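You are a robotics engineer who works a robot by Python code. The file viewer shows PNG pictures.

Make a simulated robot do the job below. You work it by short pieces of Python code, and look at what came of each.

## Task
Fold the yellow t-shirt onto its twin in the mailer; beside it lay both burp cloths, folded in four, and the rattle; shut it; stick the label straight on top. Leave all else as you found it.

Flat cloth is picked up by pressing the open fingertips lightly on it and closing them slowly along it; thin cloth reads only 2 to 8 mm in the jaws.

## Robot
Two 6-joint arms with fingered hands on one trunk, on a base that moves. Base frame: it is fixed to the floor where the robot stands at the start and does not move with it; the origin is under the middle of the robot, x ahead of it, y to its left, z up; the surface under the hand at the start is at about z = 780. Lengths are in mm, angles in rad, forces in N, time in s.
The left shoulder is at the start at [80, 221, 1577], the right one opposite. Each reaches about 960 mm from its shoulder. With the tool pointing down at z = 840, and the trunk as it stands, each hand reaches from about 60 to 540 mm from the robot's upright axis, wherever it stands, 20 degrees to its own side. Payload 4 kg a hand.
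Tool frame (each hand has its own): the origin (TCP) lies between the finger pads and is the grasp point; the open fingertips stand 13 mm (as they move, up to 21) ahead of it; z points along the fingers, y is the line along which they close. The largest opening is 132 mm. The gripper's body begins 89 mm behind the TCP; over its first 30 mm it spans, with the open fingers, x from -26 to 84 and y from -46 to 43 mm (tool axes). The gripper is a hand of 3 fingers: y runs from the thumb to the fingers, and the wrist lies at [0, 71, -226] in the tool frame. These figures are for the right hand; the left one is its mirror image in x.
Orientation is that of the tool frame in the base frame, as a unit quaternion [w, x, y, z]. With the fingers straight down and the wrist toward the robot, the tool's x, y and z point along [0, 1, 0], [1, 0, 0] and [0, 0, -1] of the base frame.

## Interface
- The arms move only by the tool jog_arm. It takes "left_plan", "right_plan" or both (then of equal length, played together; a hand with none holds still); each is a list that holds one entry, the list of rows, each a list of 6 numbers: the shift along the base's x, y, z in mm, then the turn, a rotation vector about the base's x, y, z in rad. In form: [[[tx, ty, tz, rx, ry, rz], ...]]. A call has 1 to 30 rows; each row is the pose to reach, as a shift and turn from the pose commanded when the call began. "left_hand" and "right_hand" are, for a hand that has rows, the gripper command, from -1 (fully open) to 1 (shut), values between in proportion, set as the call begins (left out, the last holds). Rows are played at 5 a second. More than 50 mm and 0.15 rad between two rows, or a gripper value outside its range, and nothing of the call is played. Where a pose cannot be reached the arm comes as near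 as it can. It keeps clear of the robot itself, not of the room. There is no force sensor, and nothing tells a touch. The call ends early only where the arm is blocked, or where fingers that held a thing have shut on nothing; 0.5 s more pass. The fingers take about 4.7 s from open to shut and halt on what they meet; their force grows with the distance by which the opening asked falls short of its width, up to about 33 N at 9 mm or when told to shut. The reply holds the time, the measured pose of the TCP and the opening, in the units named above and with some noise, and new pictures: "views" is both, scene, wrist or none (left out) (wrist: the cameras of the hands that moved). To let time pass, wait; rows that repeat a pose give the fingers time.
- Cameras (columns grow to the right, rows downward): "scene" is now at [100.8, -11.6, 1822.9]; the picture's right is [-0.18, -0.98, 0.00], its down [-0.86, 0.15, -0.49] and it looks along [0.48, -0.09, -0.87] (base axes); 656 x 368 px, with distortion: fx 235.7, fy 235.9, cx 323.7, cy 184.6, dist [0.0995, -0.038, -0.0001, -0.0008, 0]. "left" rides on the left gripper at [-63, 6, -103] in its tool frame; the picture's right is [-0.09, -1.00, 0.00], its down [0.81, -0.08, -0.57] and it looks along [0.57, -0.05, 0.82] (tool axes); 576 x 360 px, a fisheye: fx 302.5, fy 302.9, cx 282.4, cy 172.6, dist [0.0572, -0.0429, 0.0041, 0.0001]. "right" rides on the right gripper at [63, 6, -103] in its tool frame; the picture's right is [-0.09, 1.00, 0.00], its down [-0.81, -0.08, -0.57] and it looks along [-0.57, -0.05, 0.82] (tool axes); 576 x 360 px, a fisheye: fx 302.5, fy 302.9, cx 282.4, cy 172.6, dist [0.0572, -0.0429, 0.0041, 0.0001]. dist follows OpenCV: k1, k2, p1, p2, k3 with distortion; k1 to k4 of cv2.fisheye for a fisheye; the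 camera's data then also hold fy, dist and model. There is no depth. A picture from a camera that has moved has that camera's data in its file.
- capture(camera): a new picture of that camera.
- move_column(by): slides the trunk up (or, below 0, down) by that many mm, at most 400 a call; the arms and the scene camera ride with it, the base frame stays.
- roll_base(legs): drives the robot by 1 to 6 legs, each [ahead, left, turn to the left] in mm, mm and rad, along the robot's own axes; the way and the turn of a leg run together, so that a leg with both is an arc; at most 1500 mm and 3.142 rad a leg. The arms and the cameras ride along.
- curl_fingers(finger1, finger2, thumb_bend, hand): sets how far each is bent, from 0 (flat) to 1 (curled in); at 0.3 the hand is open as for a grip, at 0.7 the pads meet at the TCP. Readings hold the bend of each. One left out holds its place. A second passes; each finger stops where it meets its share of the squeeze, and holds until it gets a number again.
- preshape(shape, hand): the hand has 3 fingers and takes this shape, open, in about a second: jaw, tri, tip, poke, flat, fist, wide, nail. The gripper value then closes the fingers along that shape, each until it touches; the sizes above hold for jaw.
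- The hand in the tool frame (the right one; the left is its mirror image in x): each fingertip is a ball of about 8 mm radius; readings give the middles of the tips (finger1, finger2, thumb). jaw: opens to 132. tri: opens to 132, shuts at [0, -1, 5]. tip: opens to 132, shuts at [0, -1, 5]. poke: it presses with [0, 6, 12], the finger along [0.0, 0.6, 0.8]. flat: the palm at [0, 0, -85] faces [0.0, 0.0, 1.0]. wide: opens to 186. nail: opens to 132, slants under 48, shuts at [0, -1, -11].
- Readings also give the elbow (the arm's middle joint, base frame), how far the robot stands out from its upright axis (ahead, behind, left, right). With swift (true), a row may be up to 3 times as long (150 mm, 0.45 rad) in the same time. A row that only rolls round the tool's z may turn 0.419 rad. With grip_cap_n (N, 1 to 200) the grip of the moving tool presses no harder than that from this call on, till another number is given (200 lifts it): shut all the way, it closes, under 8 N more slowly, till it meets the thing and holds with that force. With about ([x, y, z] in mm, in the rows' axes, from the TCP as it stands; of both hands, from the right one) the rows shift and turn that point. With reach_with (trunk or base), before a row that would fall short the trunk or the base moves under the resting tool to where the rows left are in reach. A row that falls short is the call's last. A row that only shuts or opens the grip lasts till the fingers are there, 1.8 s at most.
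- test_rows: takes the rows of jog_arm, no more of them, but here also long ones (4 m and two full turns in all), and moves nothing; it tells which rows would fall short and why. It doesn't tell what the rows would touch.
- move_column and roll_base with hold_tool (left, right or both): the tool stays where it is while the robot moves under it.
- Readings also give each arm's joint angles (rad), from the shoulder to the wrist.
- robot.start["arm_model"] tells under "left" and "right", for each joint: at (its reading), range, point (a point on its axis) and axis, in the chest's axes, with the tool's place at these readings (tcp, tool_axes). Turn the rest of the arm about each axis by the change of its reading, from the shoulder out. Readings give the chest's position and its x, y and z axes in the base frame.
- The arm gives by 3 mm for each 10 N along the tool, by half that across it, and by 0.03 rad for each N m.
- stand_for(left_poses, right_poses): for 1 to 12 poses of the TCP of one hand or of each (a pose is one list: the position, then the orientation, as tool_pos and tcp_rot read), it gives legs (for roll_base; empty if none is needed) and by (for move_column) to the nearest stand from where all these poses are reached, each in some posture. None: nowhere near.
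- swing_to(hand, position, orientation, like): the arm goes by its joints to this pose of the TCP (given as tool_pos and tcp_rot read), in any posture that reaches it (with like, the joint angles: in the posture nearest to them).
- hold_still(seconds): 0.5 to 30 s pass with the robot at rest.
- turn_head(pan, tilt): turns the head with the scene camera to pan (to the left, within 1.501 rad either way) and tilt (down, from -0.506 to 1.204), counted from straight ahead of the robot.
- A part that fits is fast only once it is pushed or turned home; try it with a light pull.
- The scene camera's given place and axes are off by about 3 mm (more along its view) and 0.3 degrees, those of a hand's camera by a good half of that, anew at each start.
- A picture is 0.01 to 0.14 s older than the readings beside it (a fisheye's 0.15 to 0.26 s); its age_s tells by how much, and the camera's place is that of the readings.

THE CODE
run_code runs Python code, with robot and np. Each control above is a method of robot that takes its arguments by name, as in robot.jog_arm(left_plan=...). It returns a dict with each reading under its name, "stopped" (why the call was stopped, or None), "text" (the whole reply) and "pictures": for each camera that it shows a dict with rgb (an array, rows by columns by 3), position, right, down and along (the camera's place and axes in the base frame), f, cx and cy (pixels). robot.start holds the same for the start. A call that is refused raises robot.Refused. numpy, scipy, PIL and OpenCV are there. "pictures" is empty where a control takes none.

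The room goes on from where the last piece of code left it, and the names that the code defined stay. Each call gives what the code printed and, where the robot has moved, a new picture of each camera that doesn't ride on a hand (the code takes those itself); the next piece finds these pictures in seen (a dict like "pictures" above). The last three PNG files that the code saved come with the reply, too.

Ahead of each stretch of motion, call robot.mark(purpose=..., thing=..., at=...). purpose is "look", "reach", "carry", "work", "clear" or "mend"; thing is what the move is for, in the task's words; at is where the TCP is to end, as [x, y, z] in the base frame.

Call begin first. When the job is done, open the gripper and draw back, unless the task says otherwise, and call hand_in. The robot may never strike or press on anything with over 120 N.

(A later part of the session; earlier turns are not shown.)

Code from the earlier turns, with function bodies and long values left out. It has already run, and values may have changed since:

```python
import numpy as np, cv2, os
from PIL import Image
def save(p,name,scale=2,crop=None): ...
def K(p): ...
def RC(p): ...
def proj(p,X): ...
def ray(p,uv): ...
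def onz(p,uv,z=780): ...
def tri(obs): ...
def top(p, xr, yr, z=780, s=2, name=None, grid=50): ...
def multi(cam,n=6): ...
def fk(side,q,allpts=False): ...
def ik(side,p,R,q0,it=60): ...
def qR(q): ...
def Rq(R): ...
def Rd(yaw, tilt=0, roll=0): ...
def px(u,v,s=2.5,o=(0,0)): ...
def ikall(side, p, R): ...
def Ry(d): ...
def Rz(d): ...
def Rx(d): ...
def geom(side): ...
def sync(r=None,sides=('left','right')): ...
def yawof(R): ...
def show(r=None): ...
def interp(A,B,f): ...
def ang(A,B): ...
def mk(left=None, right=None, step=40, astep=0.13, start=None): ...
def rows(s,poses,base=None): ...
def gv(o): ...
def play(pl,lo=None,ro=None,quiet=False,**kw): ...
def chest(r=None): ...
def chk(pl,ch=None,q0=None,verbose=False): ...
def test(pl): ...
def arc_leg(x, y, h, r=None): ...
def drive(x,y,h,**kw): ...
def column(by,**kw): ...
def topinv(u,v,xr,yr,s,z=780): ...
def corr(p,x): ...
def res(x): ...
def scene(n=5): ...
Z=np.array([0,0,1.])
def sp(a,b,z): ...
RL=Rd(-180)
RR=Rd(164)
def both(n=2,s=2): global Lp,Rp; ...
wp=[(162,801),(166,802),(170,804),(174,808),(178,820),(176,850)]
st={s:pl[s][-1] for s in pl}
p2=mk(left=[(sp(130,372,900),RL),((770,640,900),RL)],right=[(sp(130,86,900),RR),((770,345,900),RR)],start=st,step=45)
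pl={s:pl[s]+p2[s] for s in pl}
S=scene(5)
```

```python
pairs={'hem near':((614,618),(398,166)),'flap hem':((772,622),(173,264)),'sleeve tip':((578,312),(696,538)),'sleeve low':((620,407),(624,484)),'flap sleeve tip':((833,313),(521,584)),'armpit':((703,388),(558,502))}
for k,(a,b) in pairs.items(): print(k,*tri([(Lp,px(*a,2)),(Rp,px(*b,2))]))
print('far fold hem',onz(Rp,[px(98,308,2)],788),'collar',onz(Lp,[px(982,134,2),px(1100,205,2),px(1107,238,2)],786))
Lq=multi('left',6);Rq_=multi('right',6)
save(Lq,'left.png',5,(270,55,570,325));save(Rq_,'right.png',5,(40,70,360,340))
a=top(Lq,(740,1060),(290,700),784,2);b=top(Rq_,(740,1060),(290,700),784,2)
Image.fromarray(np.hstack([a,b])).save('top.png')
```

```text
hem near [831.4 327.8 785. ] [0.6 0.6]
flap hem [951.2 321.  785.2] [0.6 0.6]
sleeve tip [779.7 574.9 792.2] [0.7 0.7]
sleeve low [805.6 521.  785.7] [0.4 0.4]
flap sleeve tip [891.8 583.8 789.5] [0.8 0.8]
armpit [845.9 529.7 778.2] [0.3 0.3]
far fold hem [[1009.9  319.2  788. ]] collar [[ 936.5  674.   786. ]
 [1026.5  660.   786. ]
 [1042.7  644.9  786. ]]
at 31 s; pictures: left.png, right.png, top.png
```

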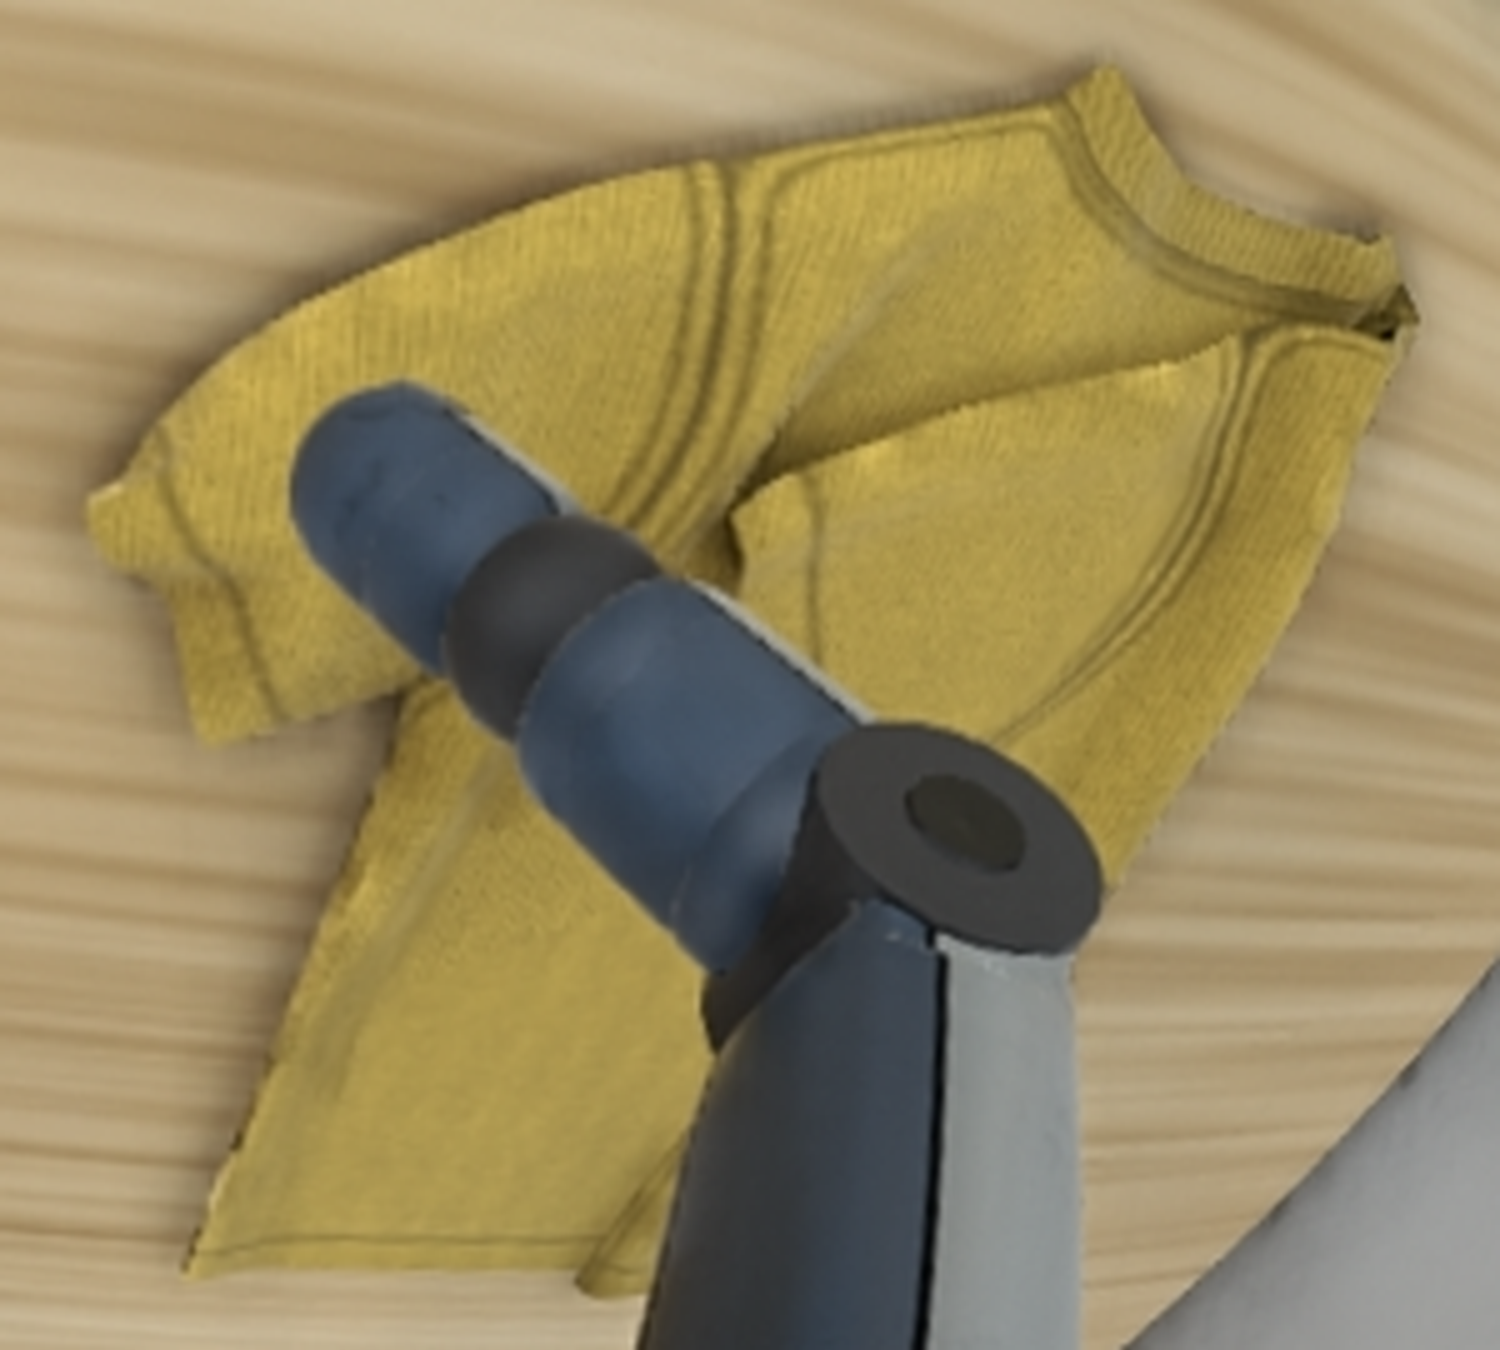

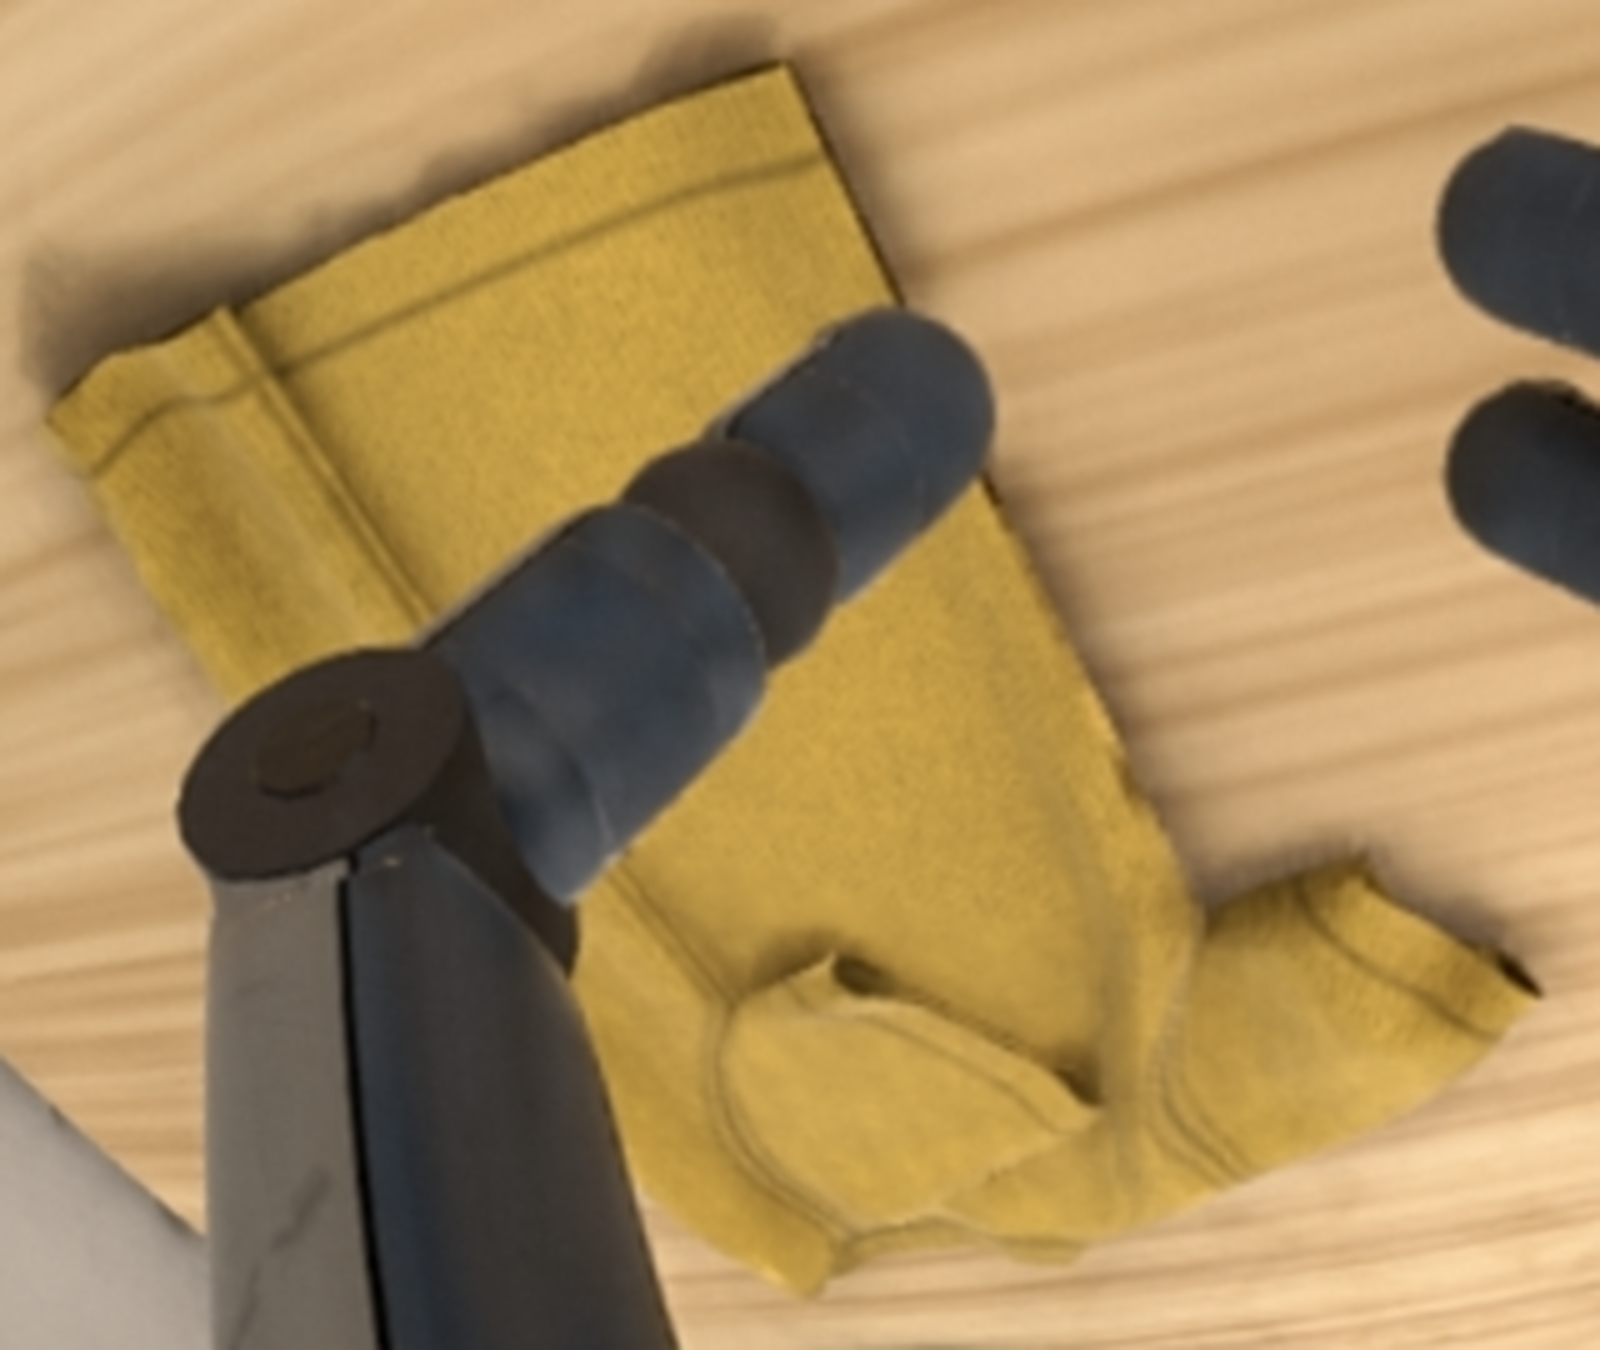

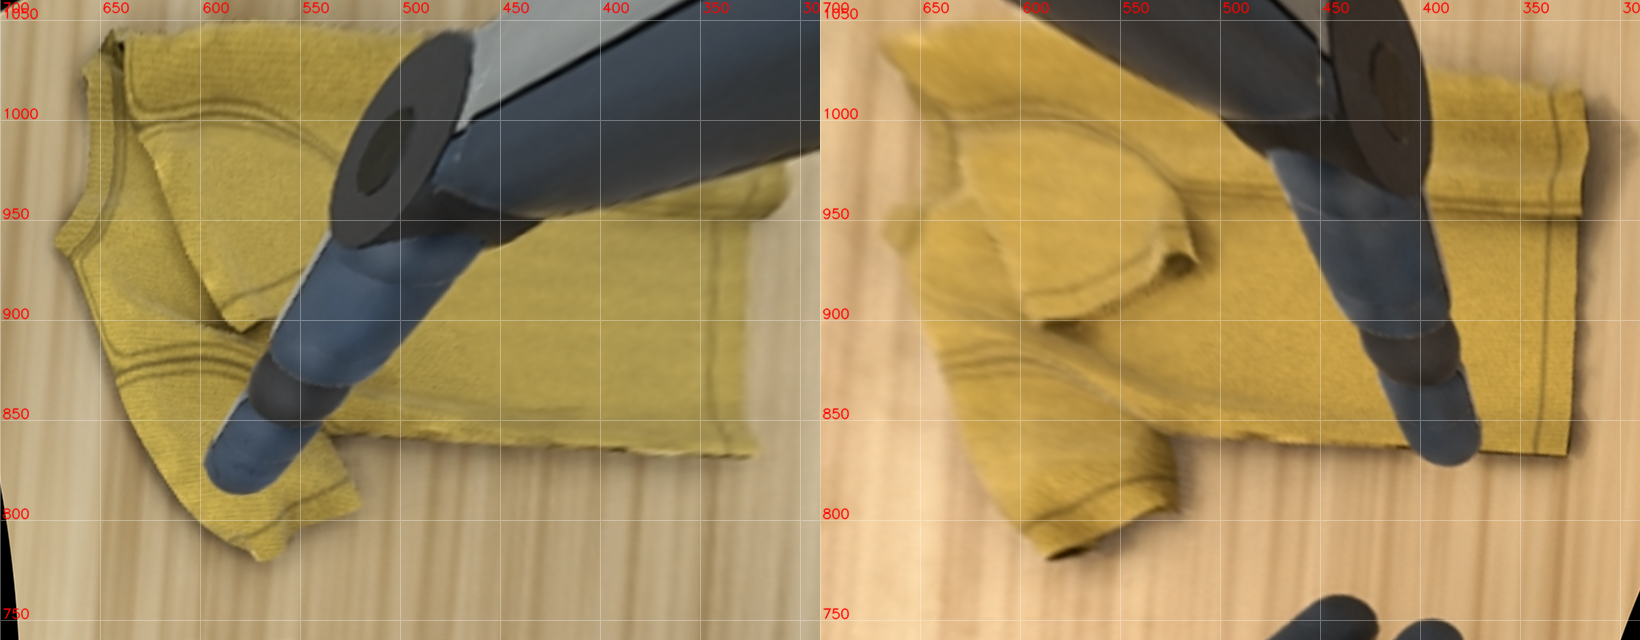

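```python
RL=Rd(-180);RR=Rd(168)
pL=np.array([806,568,793.]);pR=np.array([853,351,793.])
robot.mark(purpose='reach',thing='yellow t-shirt',at=pL.tolist())
pl=mk(left=[(pL+35*Z,RL),(pL+10*Z,RL),(pL,RL)],right=[(pR+35*Z,RR),(pR+10*Z,RR),(pR,RR)],step=[35,15,6])
chk(pl)
play(pl,lo=36,ro=32)
both()
a0=np.hstack([Lp['rgb'],Rp['rgb']])
robot.mark(purpose='work',thing='yellow t-shirt',at=pL.tolist())
play({'left':[(pL,RL)]*8,'right':[(pR,RR)]*8},lo=0,ro=0)
both()
save(a0,'c1.png',1.4)
```

```text
left n 8 bad rows [] qmin [-0.42 -0.23  1.44 -0.45 -1.   -2.67] qmax [-0.31 -0.06  1.86 -0.3  -0.8  -2.41]
right n 8 bad rows [] qmin [-0.3  -0.13  1.28 -0.37 -1.03 -2.61] qmax [-0.27  0.08  1.77 -0.33 -0.74 -2.56]
t 33.2 stopped None base [334.7, 525.5, -0.087] chest z 1497.5
  left [805.5, 567.6, 795.2] err [-0.5 -0.4  2.2] yaw 180 z [ 0.  0. -1.] open 36.3 bend [0.59, 0.59, 0.59] tips [[-12.0, 26.7, 4.7], [12.0, 26.1, 5.3], [-0.1, -26.7, 4.0]] q [-0.43 -0.07  1.46 -0.46 -0.81 -2.4 ]
  right [852.3, 350.9, 795.1] err [-0.7 -0.1  2.1] yaw 168 z [ 0.01  0.   -1.  ] open 32.1 bend [0.61, 0.6, 0.6] tips [[11.5, 24.7, 5.0], [-11.3, 23.7, 5.1], [0.0, -24.1, 4.1]] q [-0.27  0.06  1.31 -0.38 -0.74 -2.55]
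t 37.2 stopped None base [334.7, 525.5, -0.087] chest z 1497.3
  left [805.8, 567.1, 794.5] err [-0.2 -0.9  1.5] yaw 180 z [ 0. -0. -1.] open 0.0 bend [0.72, 0.72, 0.68] tips [[-11.4, 1.7, 4.9], [12.1, 0.4, 4.7], [-0.1, -10.7, 3.2]] q [-0.43 -0.07  1.46 -0.46 -0.81 -2.4 ]
  right [852.9, 351.3, 794.8] err [-0.1  0.3  1.8] yaw 168 z [ 0.01 -0.   -1.  ] open 0.0 bend [0.72, 0.72, 0.72] tips [[11.8, 4.4, 5.3], [-11.7, 2.5, 6.7], [0.2, -7.6, 2.5]] q [-0.27  0.06  1.31 -0.38 -0.74 -2.55]
at 37 s; pictures: scene, left.png, right.png, c1.png
```

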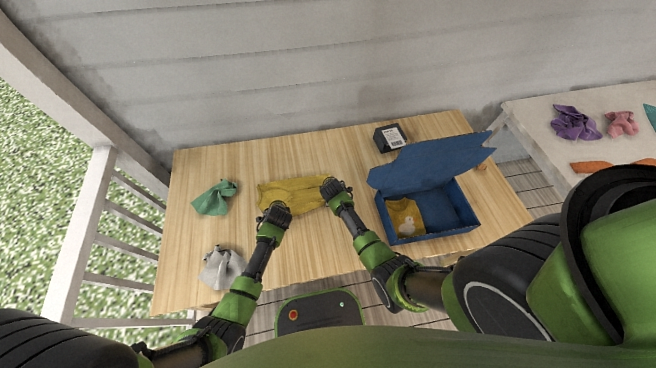

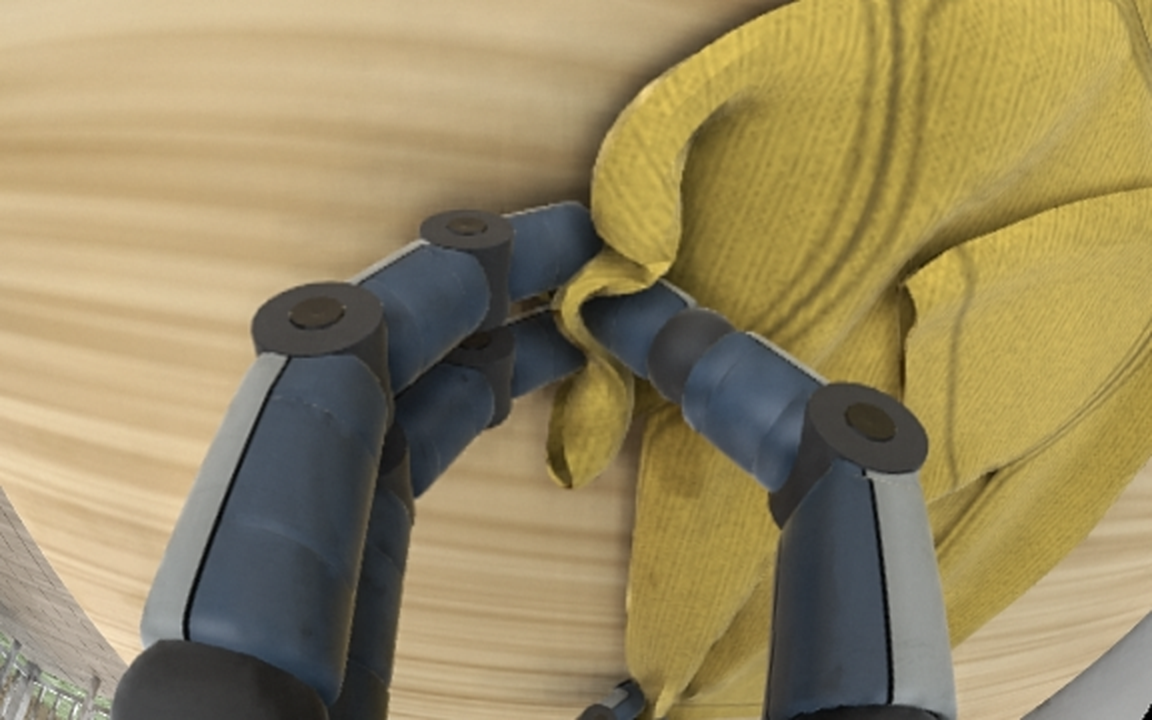

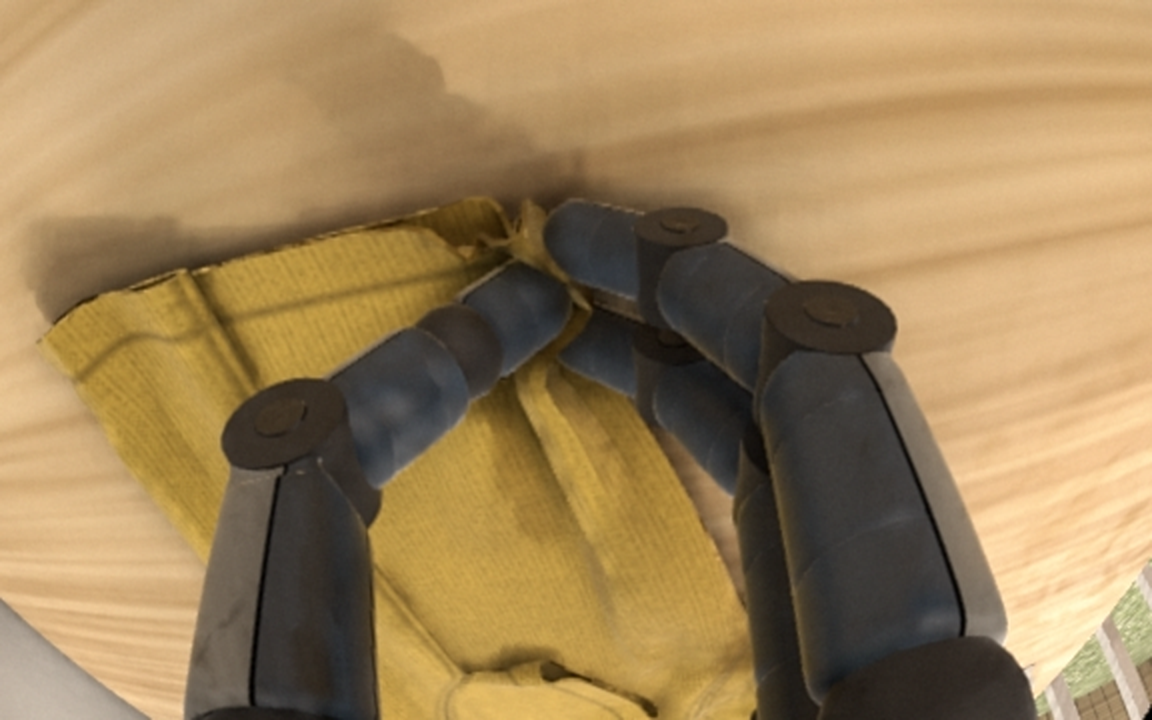

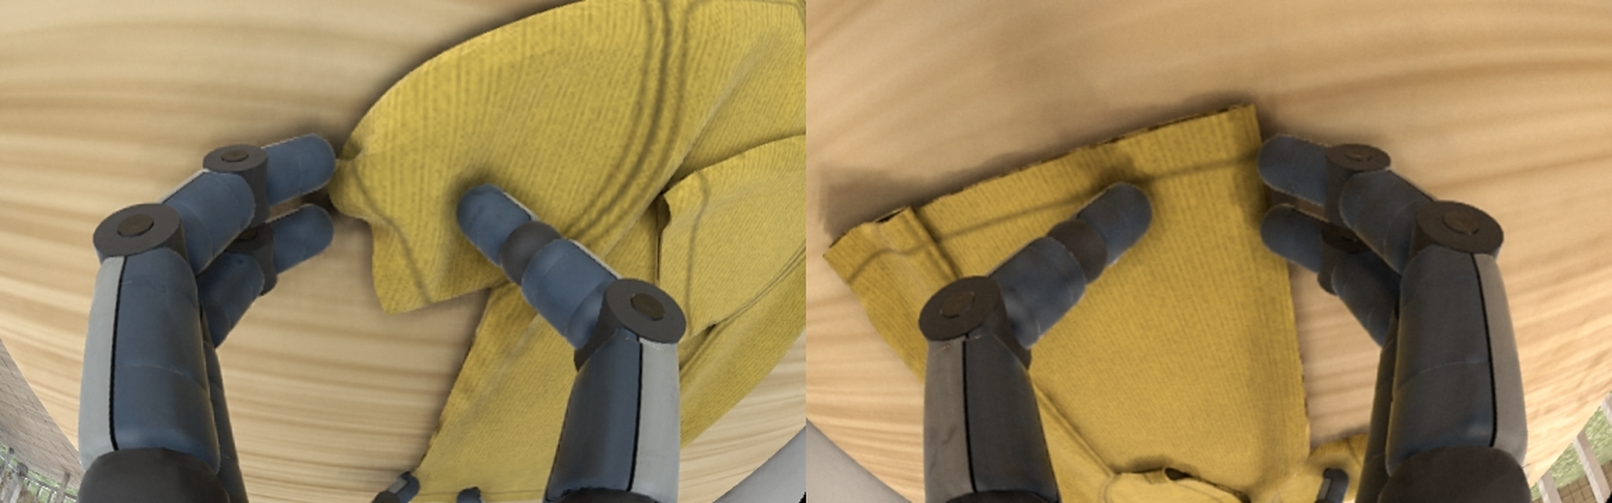

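```python
print(onz(Rp,[px(38,340,2),px(183,270,2)],787)); print(onz(Lp,[px(903,283,2),px(1150,462,2),px(955,645,2)],789))
S=scene(5); _=top(S,(700,1100),(250,750),788,3,'top.png',50)
```

```text
[[1003.4  316.5  787. ]
 [ 935.4  317.6  787. ]]
[[ 879.8  579.1  789. ]
 [1043.4  520.5  789. ]
 [1010.4  397.3  789. ]]
at 37 s; pictures: top.png
```

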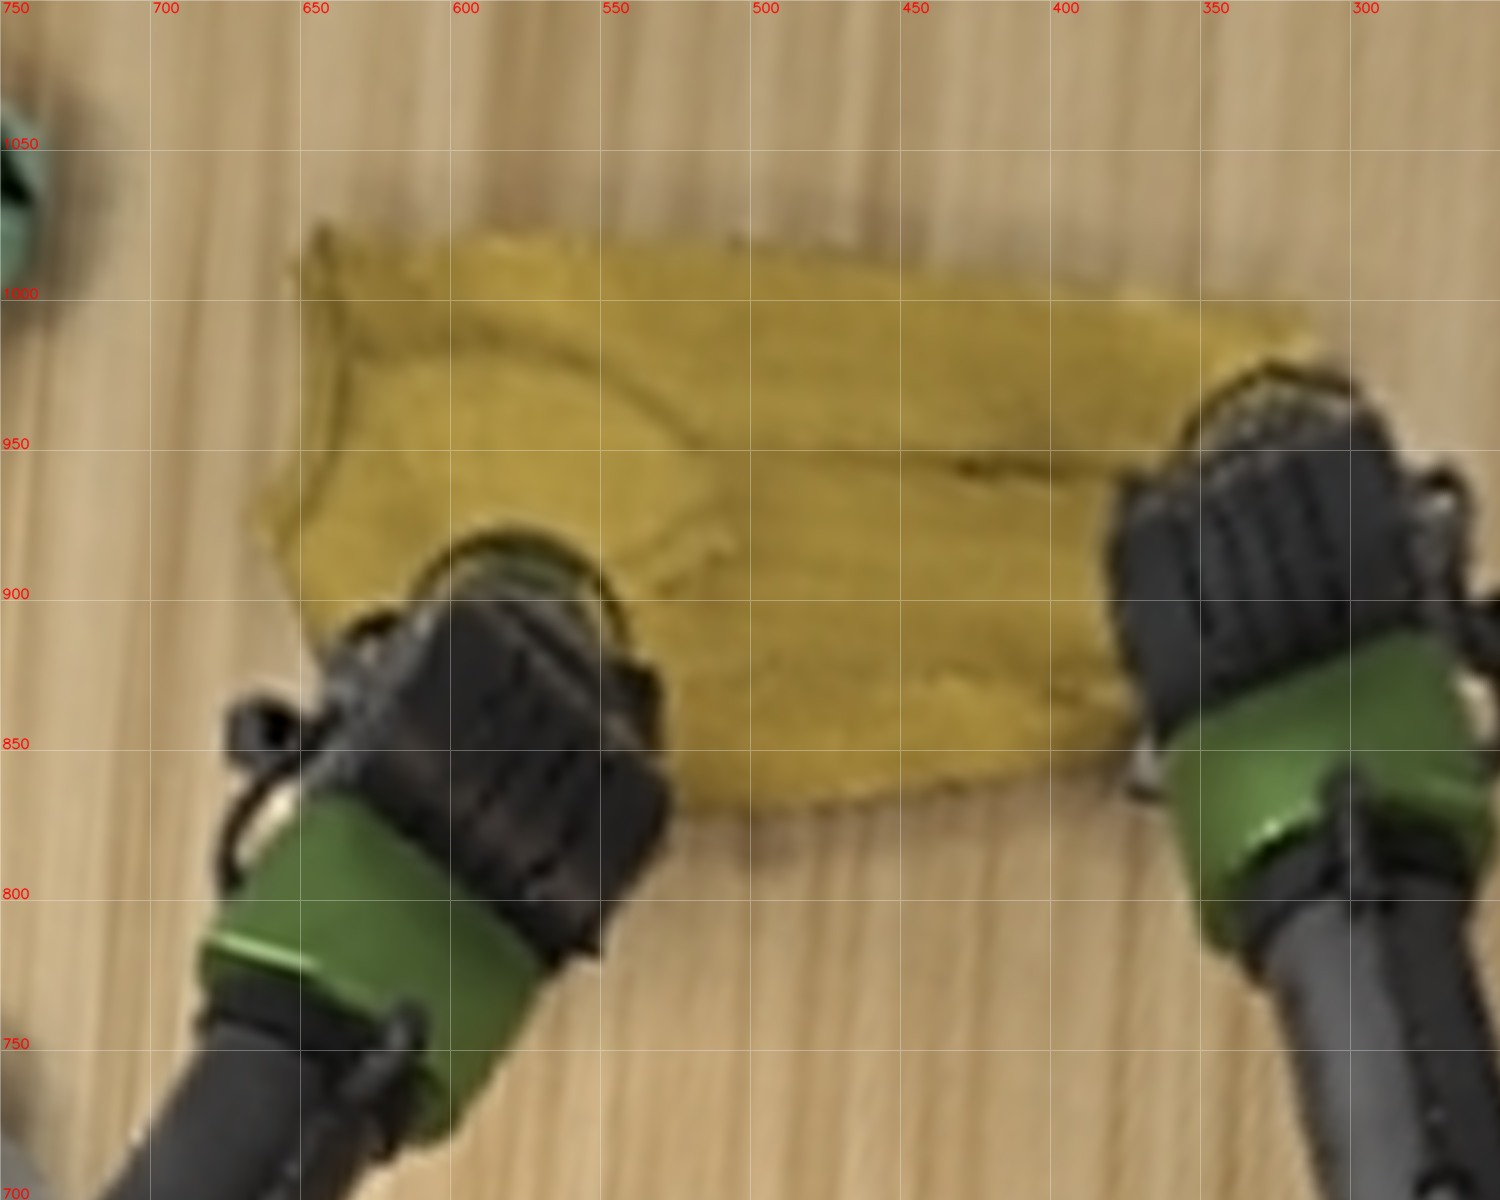

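```python
robot.mark(purpose='work',thing='yellow t-shirt',at=[953,558,808])
wl=[(809,568,812),(830,566,845),(880,563,866),(925,560,848),(948,558,822),(955,558,809)]
wr=[(854,351,801),(859,351,814),(873,350,825),(888,349,820),(897,348,811),(901,348,805)]
pl=mk(left=[(p,RL) for p in wl],right=[(p,RR) for p in wr],step=18)
play(pl)
both()
S=scene(5); _=top(S,(700,1100),(250,750),788,3,'top.png',50)
```

```text
t 41.8 stopped None base [334.7, 525.5, -0.087] chest z 1497.3
  left [954.6, 557.6, 807.5] err [-0.4 -0.4 -1.5] yaw 180 z [-0.  0. -1.] open 0.0 bend [0.72, 0.72, 0.68] tips [[-11.4, 1.7, 4.9], [12.1, 0.4, 4.7], [0.9, -10.1, 3.0]] q [-0.29  0.33  1.   -0.38 -0.7  -2.55]
  right [900.7, 347.8, 803.8] err [-0.3 -0.2 -1.2] yaw 168 z [-0.  0. -1.] open 0.0 bend [0.72, 0.72, 0.72] tips [[11.8, 4.4, 5.3], [-11.9, 3.7, 5.2], [0.2, -7.6, 2.5]] q [-0.24  0.19  1.18 -0.35 -0.74 -2.59]
at 44 s; pictures: scene, left.png, right.png, top.png
```

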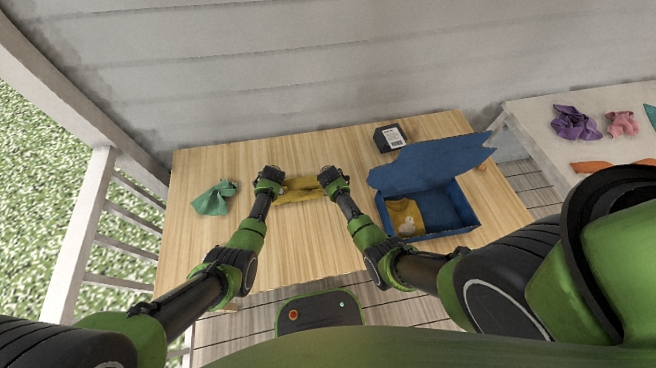

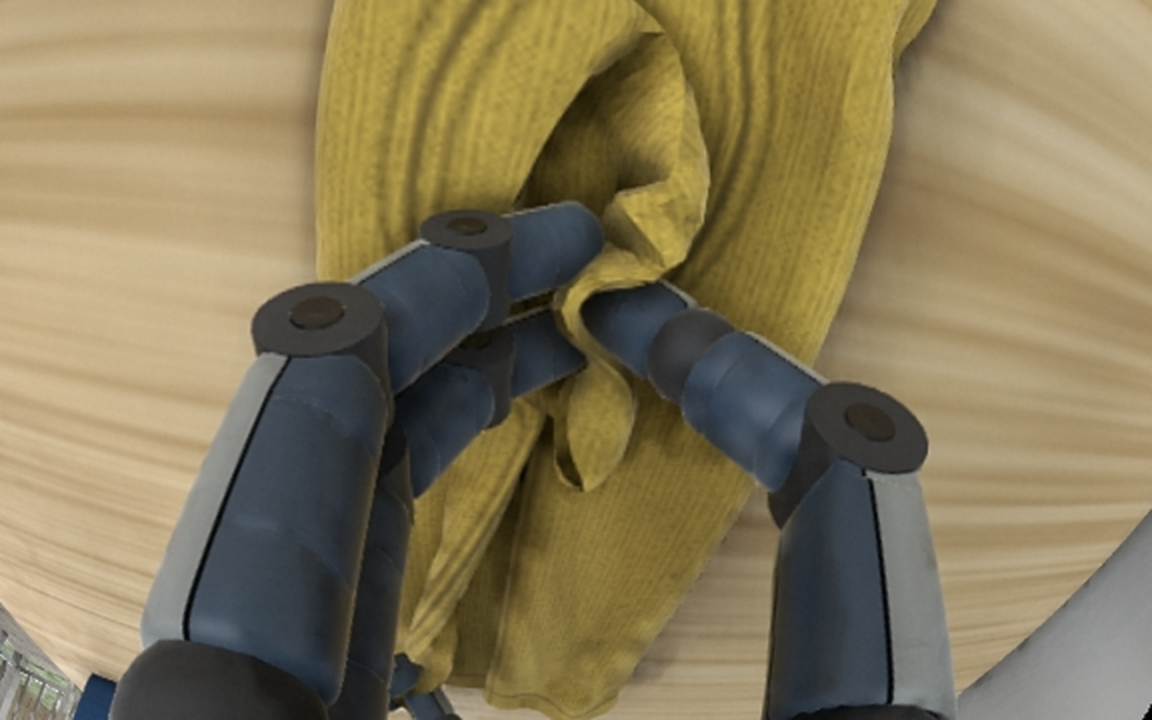

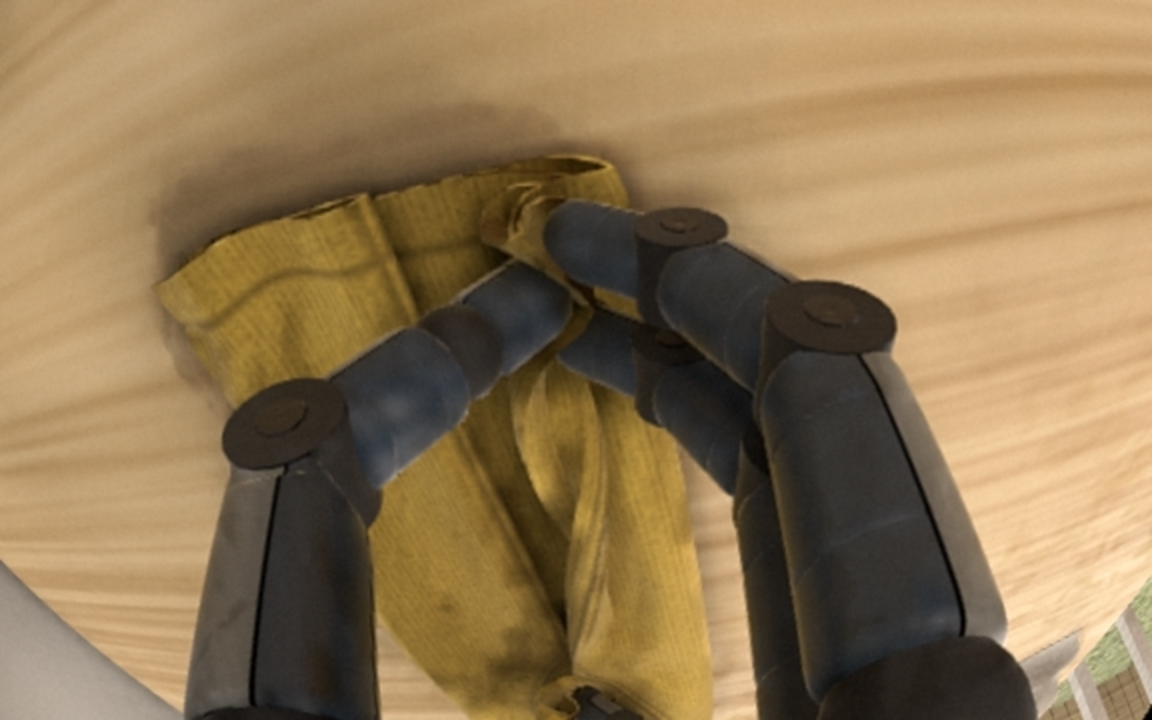

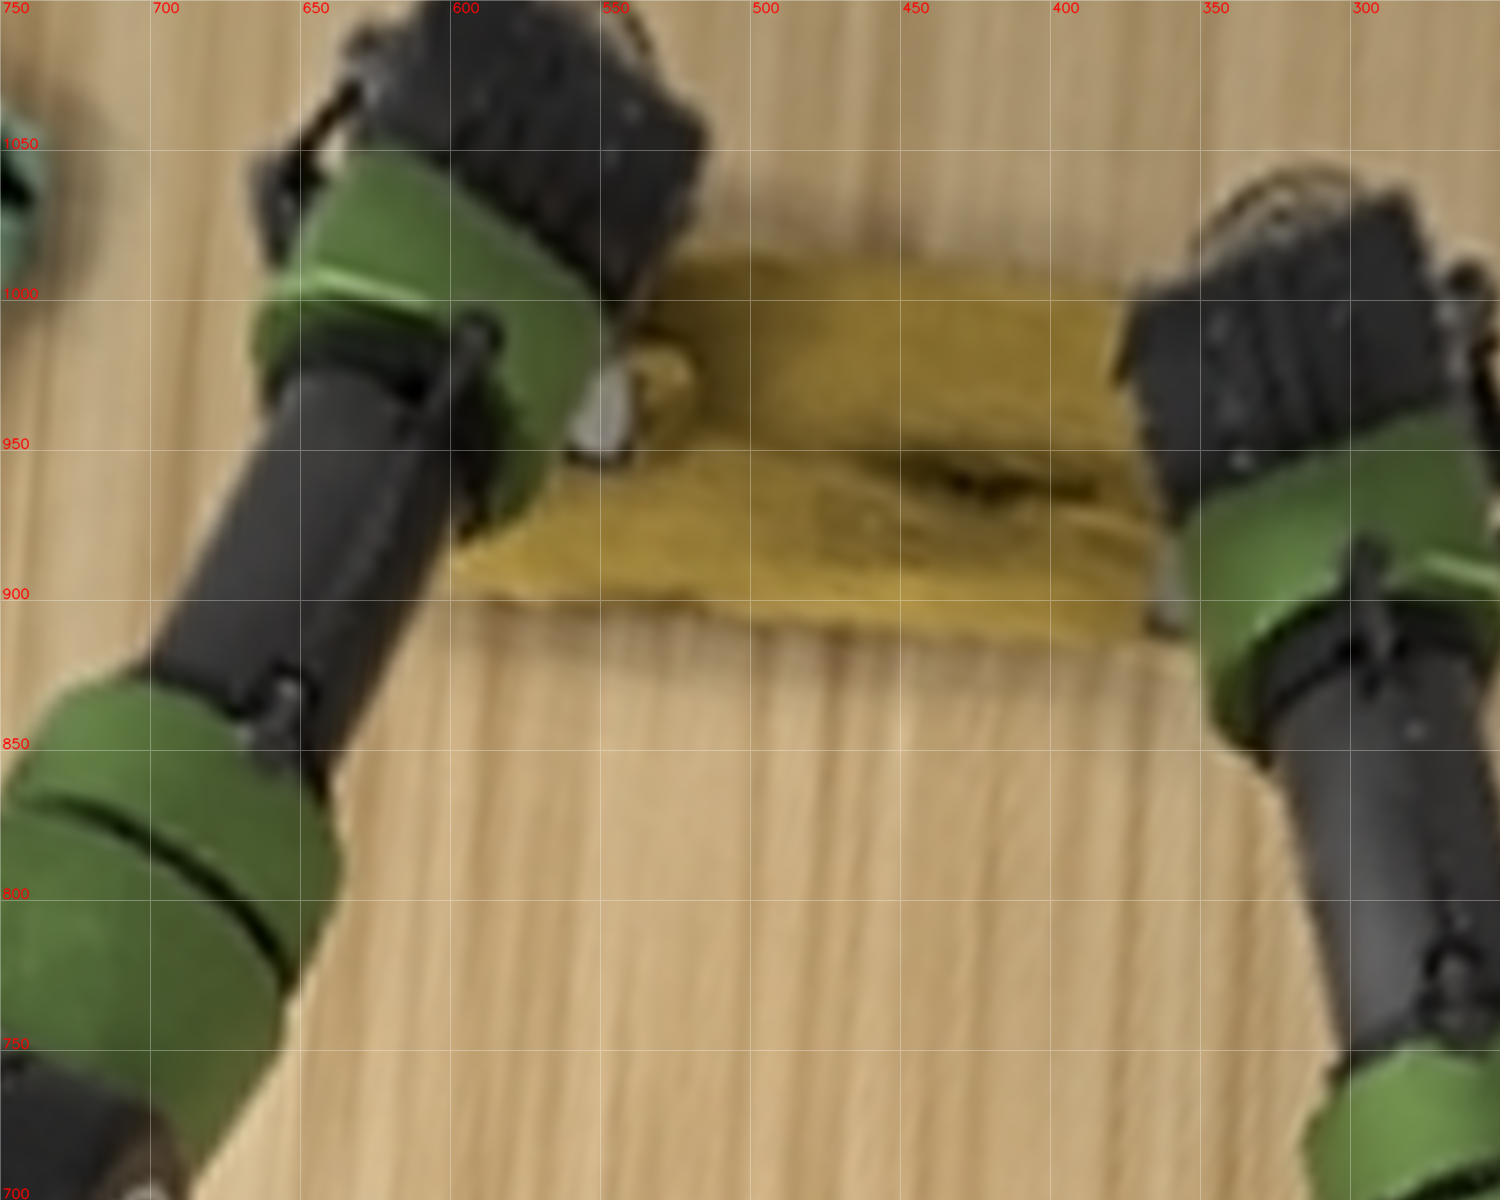

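```python
for z in (786,792):
    print(z,onz(Lp,[px(333,10,2),px(316,200,2),px(893,130,2),px(812,365,2),px(700,575,2)],z).tolist())
    print(z,onz(Rp,[px(153,288,2),px(615,165,2),px(682,470,2),px(710,690,2),px(400,645,2)],z).tolist())
```

```text
786 [[903.7, 611.3, 786.0], [897.5, 569.4, 786.0], [1023.6, 599.2, 786.0], [1022.9, 534.8, 786.0], [1015.1, 438.5, 786.0]]
786 [[1005.1, 317.4, 786.0], [884.9, 327.6, 786.0], [889.2, 419.7, 786.0], [902.8, 588.4, 786.0], [1024.1, 496.7, 786.0]]
792 [[905.9, 611.7, 792.0], [900.1, 571.8, 792.0], [1020.0, 600.2, 792.0], [1019.3, 539.0, 792.0], [1011.8, 447.4, 792.0]]
792 [[998.9, 315.9, 792.0], [884.8, 325.6, 792.0], [888.9, 413.0, 792.0], [901.8, 573.3, 792.0], [1017.0, 486.2, 792.0]]
at 44 s; pictures: none, as the robot has not moved
```

```python
robot.mark(purpose='work',thing='yellow t-shirt',at=[918,561,809])
wl=[(945,559,819),(930,560,820),(918,561,810)]
wr=[(895,348,812),(887,349,812),(879,350,805)]
pl=mk(left=[(p,RL) for p in wl],right=[(p,RR) for p in wr],step=9)
play(pl)
both()
S=scene(5); _=top(S,(700,1100),(250,750),788,3,'top.png',50)
```

```text
t 45.5 stopped None base [334.7, 525.5, -0.087] chest z 1497.3
  left [918.2, 561.2, 809.1] err [ 0.2  0.2 -0.9] yaw 180 z [-0.  0. -1.] open 0.0 bend [0.72, 0.72, 0.68] tips [[-11.4, 1.7, 4.9], [12.1, 0.4, 4.7], [0.9, -10.1, 3.0]] q [-0.32  0.21  1.16 -0.38 -0.76 -2.55]
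  right [878.8, 349.8, 804.0] err [-0.2 -0.2 -1. ] yaw 168 z [ 0.  0. -1.] open 0.0 bend [0.72, 0.72, 0.72] tips [[11.8, 4.4, 5.3], [-11.9, 3.7, 5.2], [0.2, -7.6, 2.5]] q [-0.26  0.13  1.26 -0.36 -0.76 -2.58]
at 46 s; pictures: scene, left.png, right.png, top.png
```

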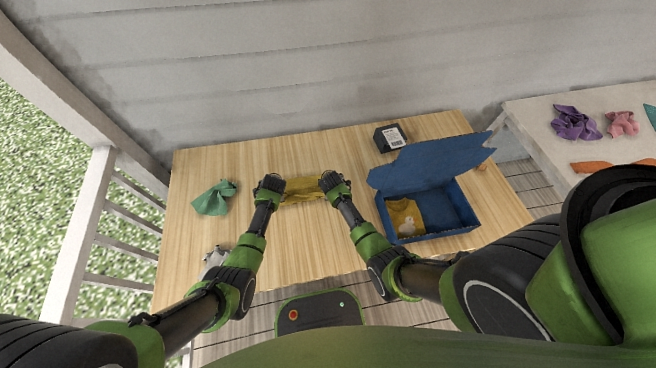

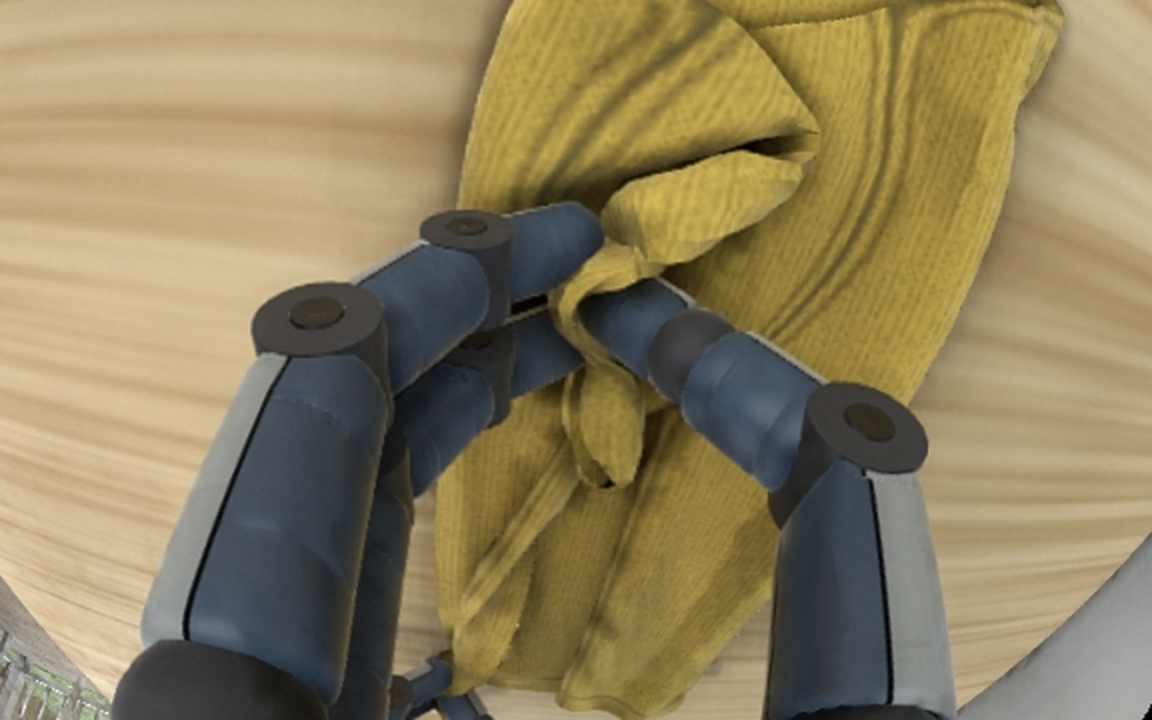

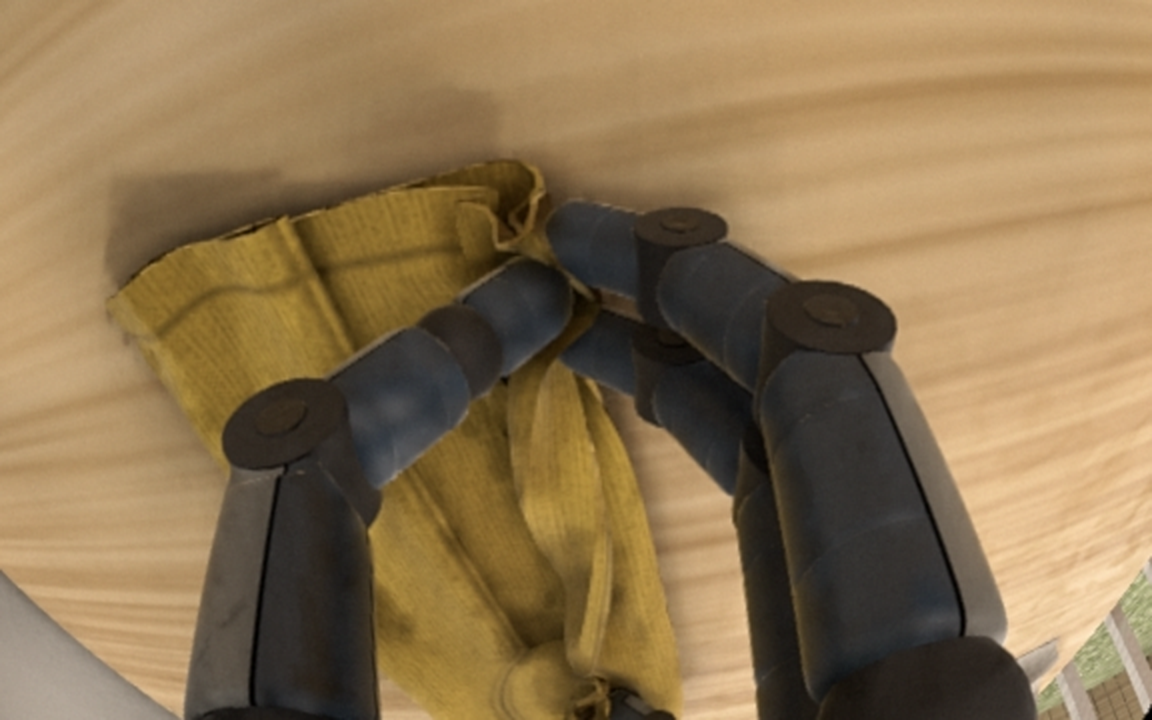

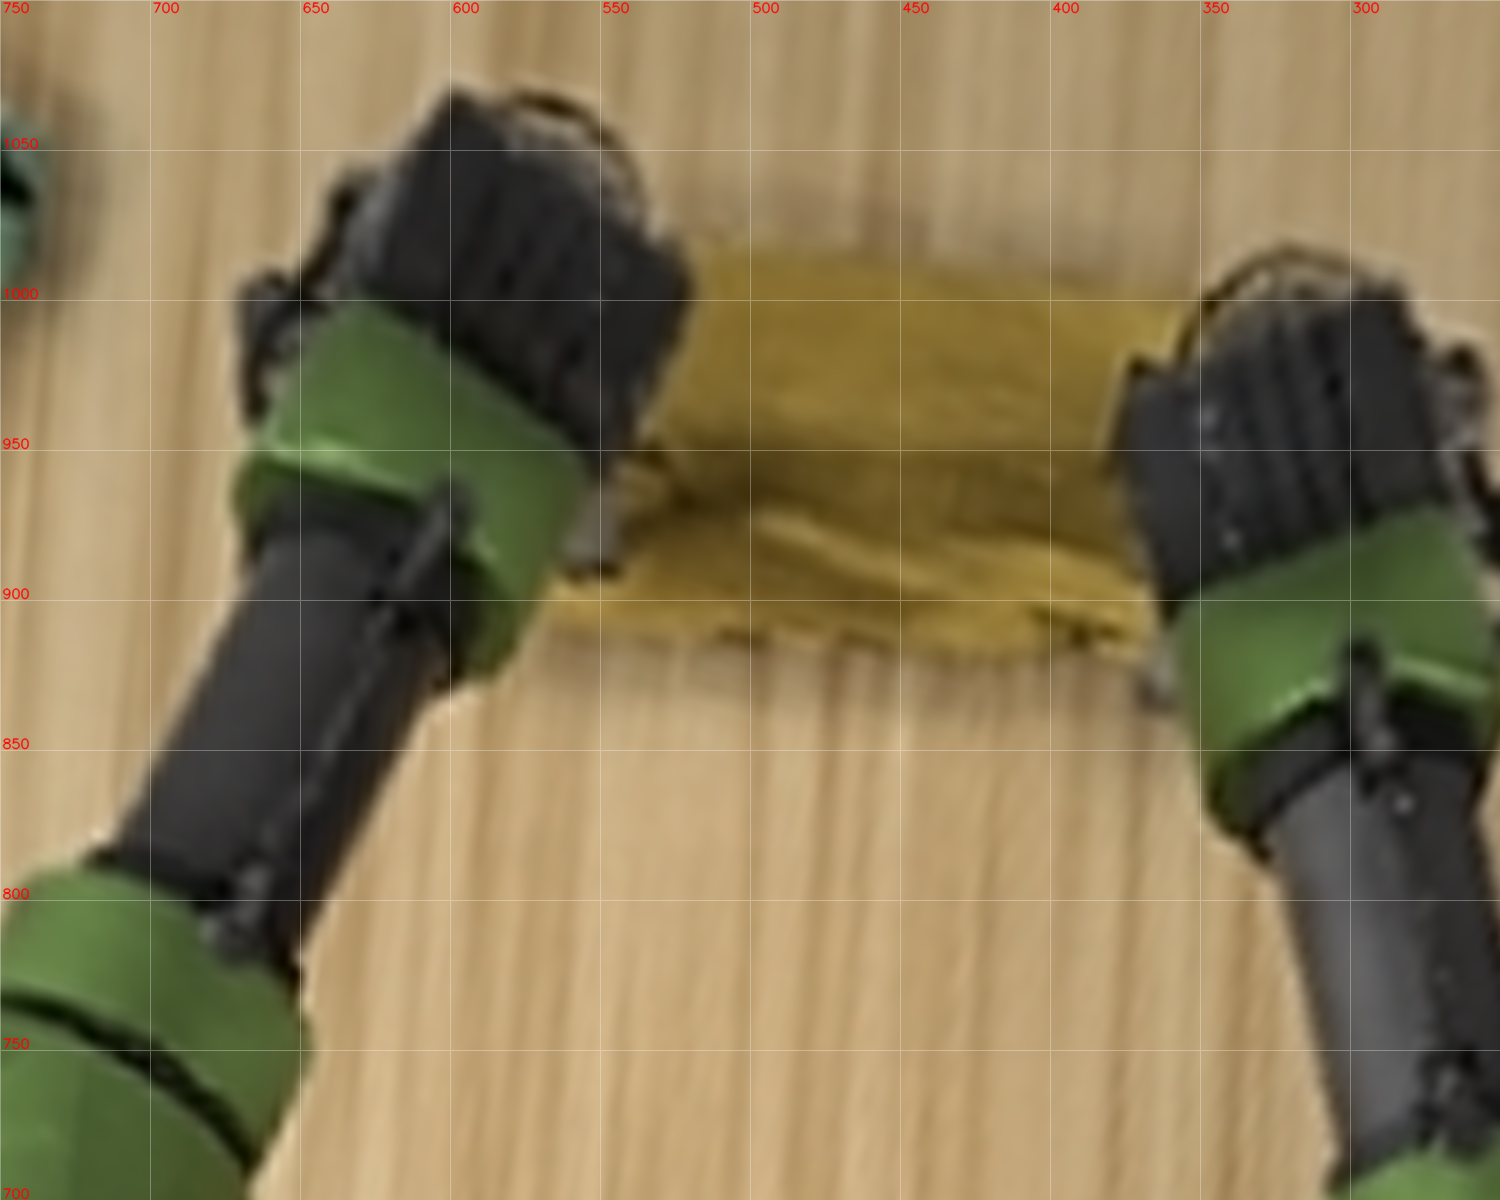

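```python
robot.mark(purpose='mend',thing='yellow t-shirt',at=[924,561,809])
wl=[(900,563,840),(872,565,853),(866,565,848),(885,564,845),(908,562,830),(924,561,810)]
wr=[(872,350,814),(863,351,818),(861,351,814),(870,350,814),(880,349,811),(887,349,805)]
pl=mk(left=[(p,RL) for p in wl],right=[(p,RR) for p in wr],step=16)
play(pl)
both()
S=scene(5); _=top(S,(700,1100),(250,750),788,3,'top.png',50)
```

```text
t 48.5 stopped None base [334.7, 525.5, -0.087] chest z 1497.3
  left [923.6, 561.3, 808.7] err [-0.4  0.3 -1.3] yaw 180 z [-0.  0. -1.] open 0.0 bend [0.72, 0.72, 0.68] tips [[-11.4, 1.7, 4.9], [12.1, 0.4, 4.7], [0.9, -10.1, 3.0]] q [-0.31  0.23  1.14 -0.38 -0.75 -2.55]
  right [887.0, 348.5, 804.2] err [ 0.  -0.5 -0.8] yaw 168 z [ 0.  0. -1.] open 0.0 bend [0.72, 0.72, 0.72] tips [[11.8, 4.4, 5.3], [-11.9, 3.7, 5.2], [0.2, -7.6, 2.5]] q [-0.25  0.15  1.23 -0.35 -0.75 -2.58]
at 49 s; pictures: scene, left.png, right.png, top.png
```

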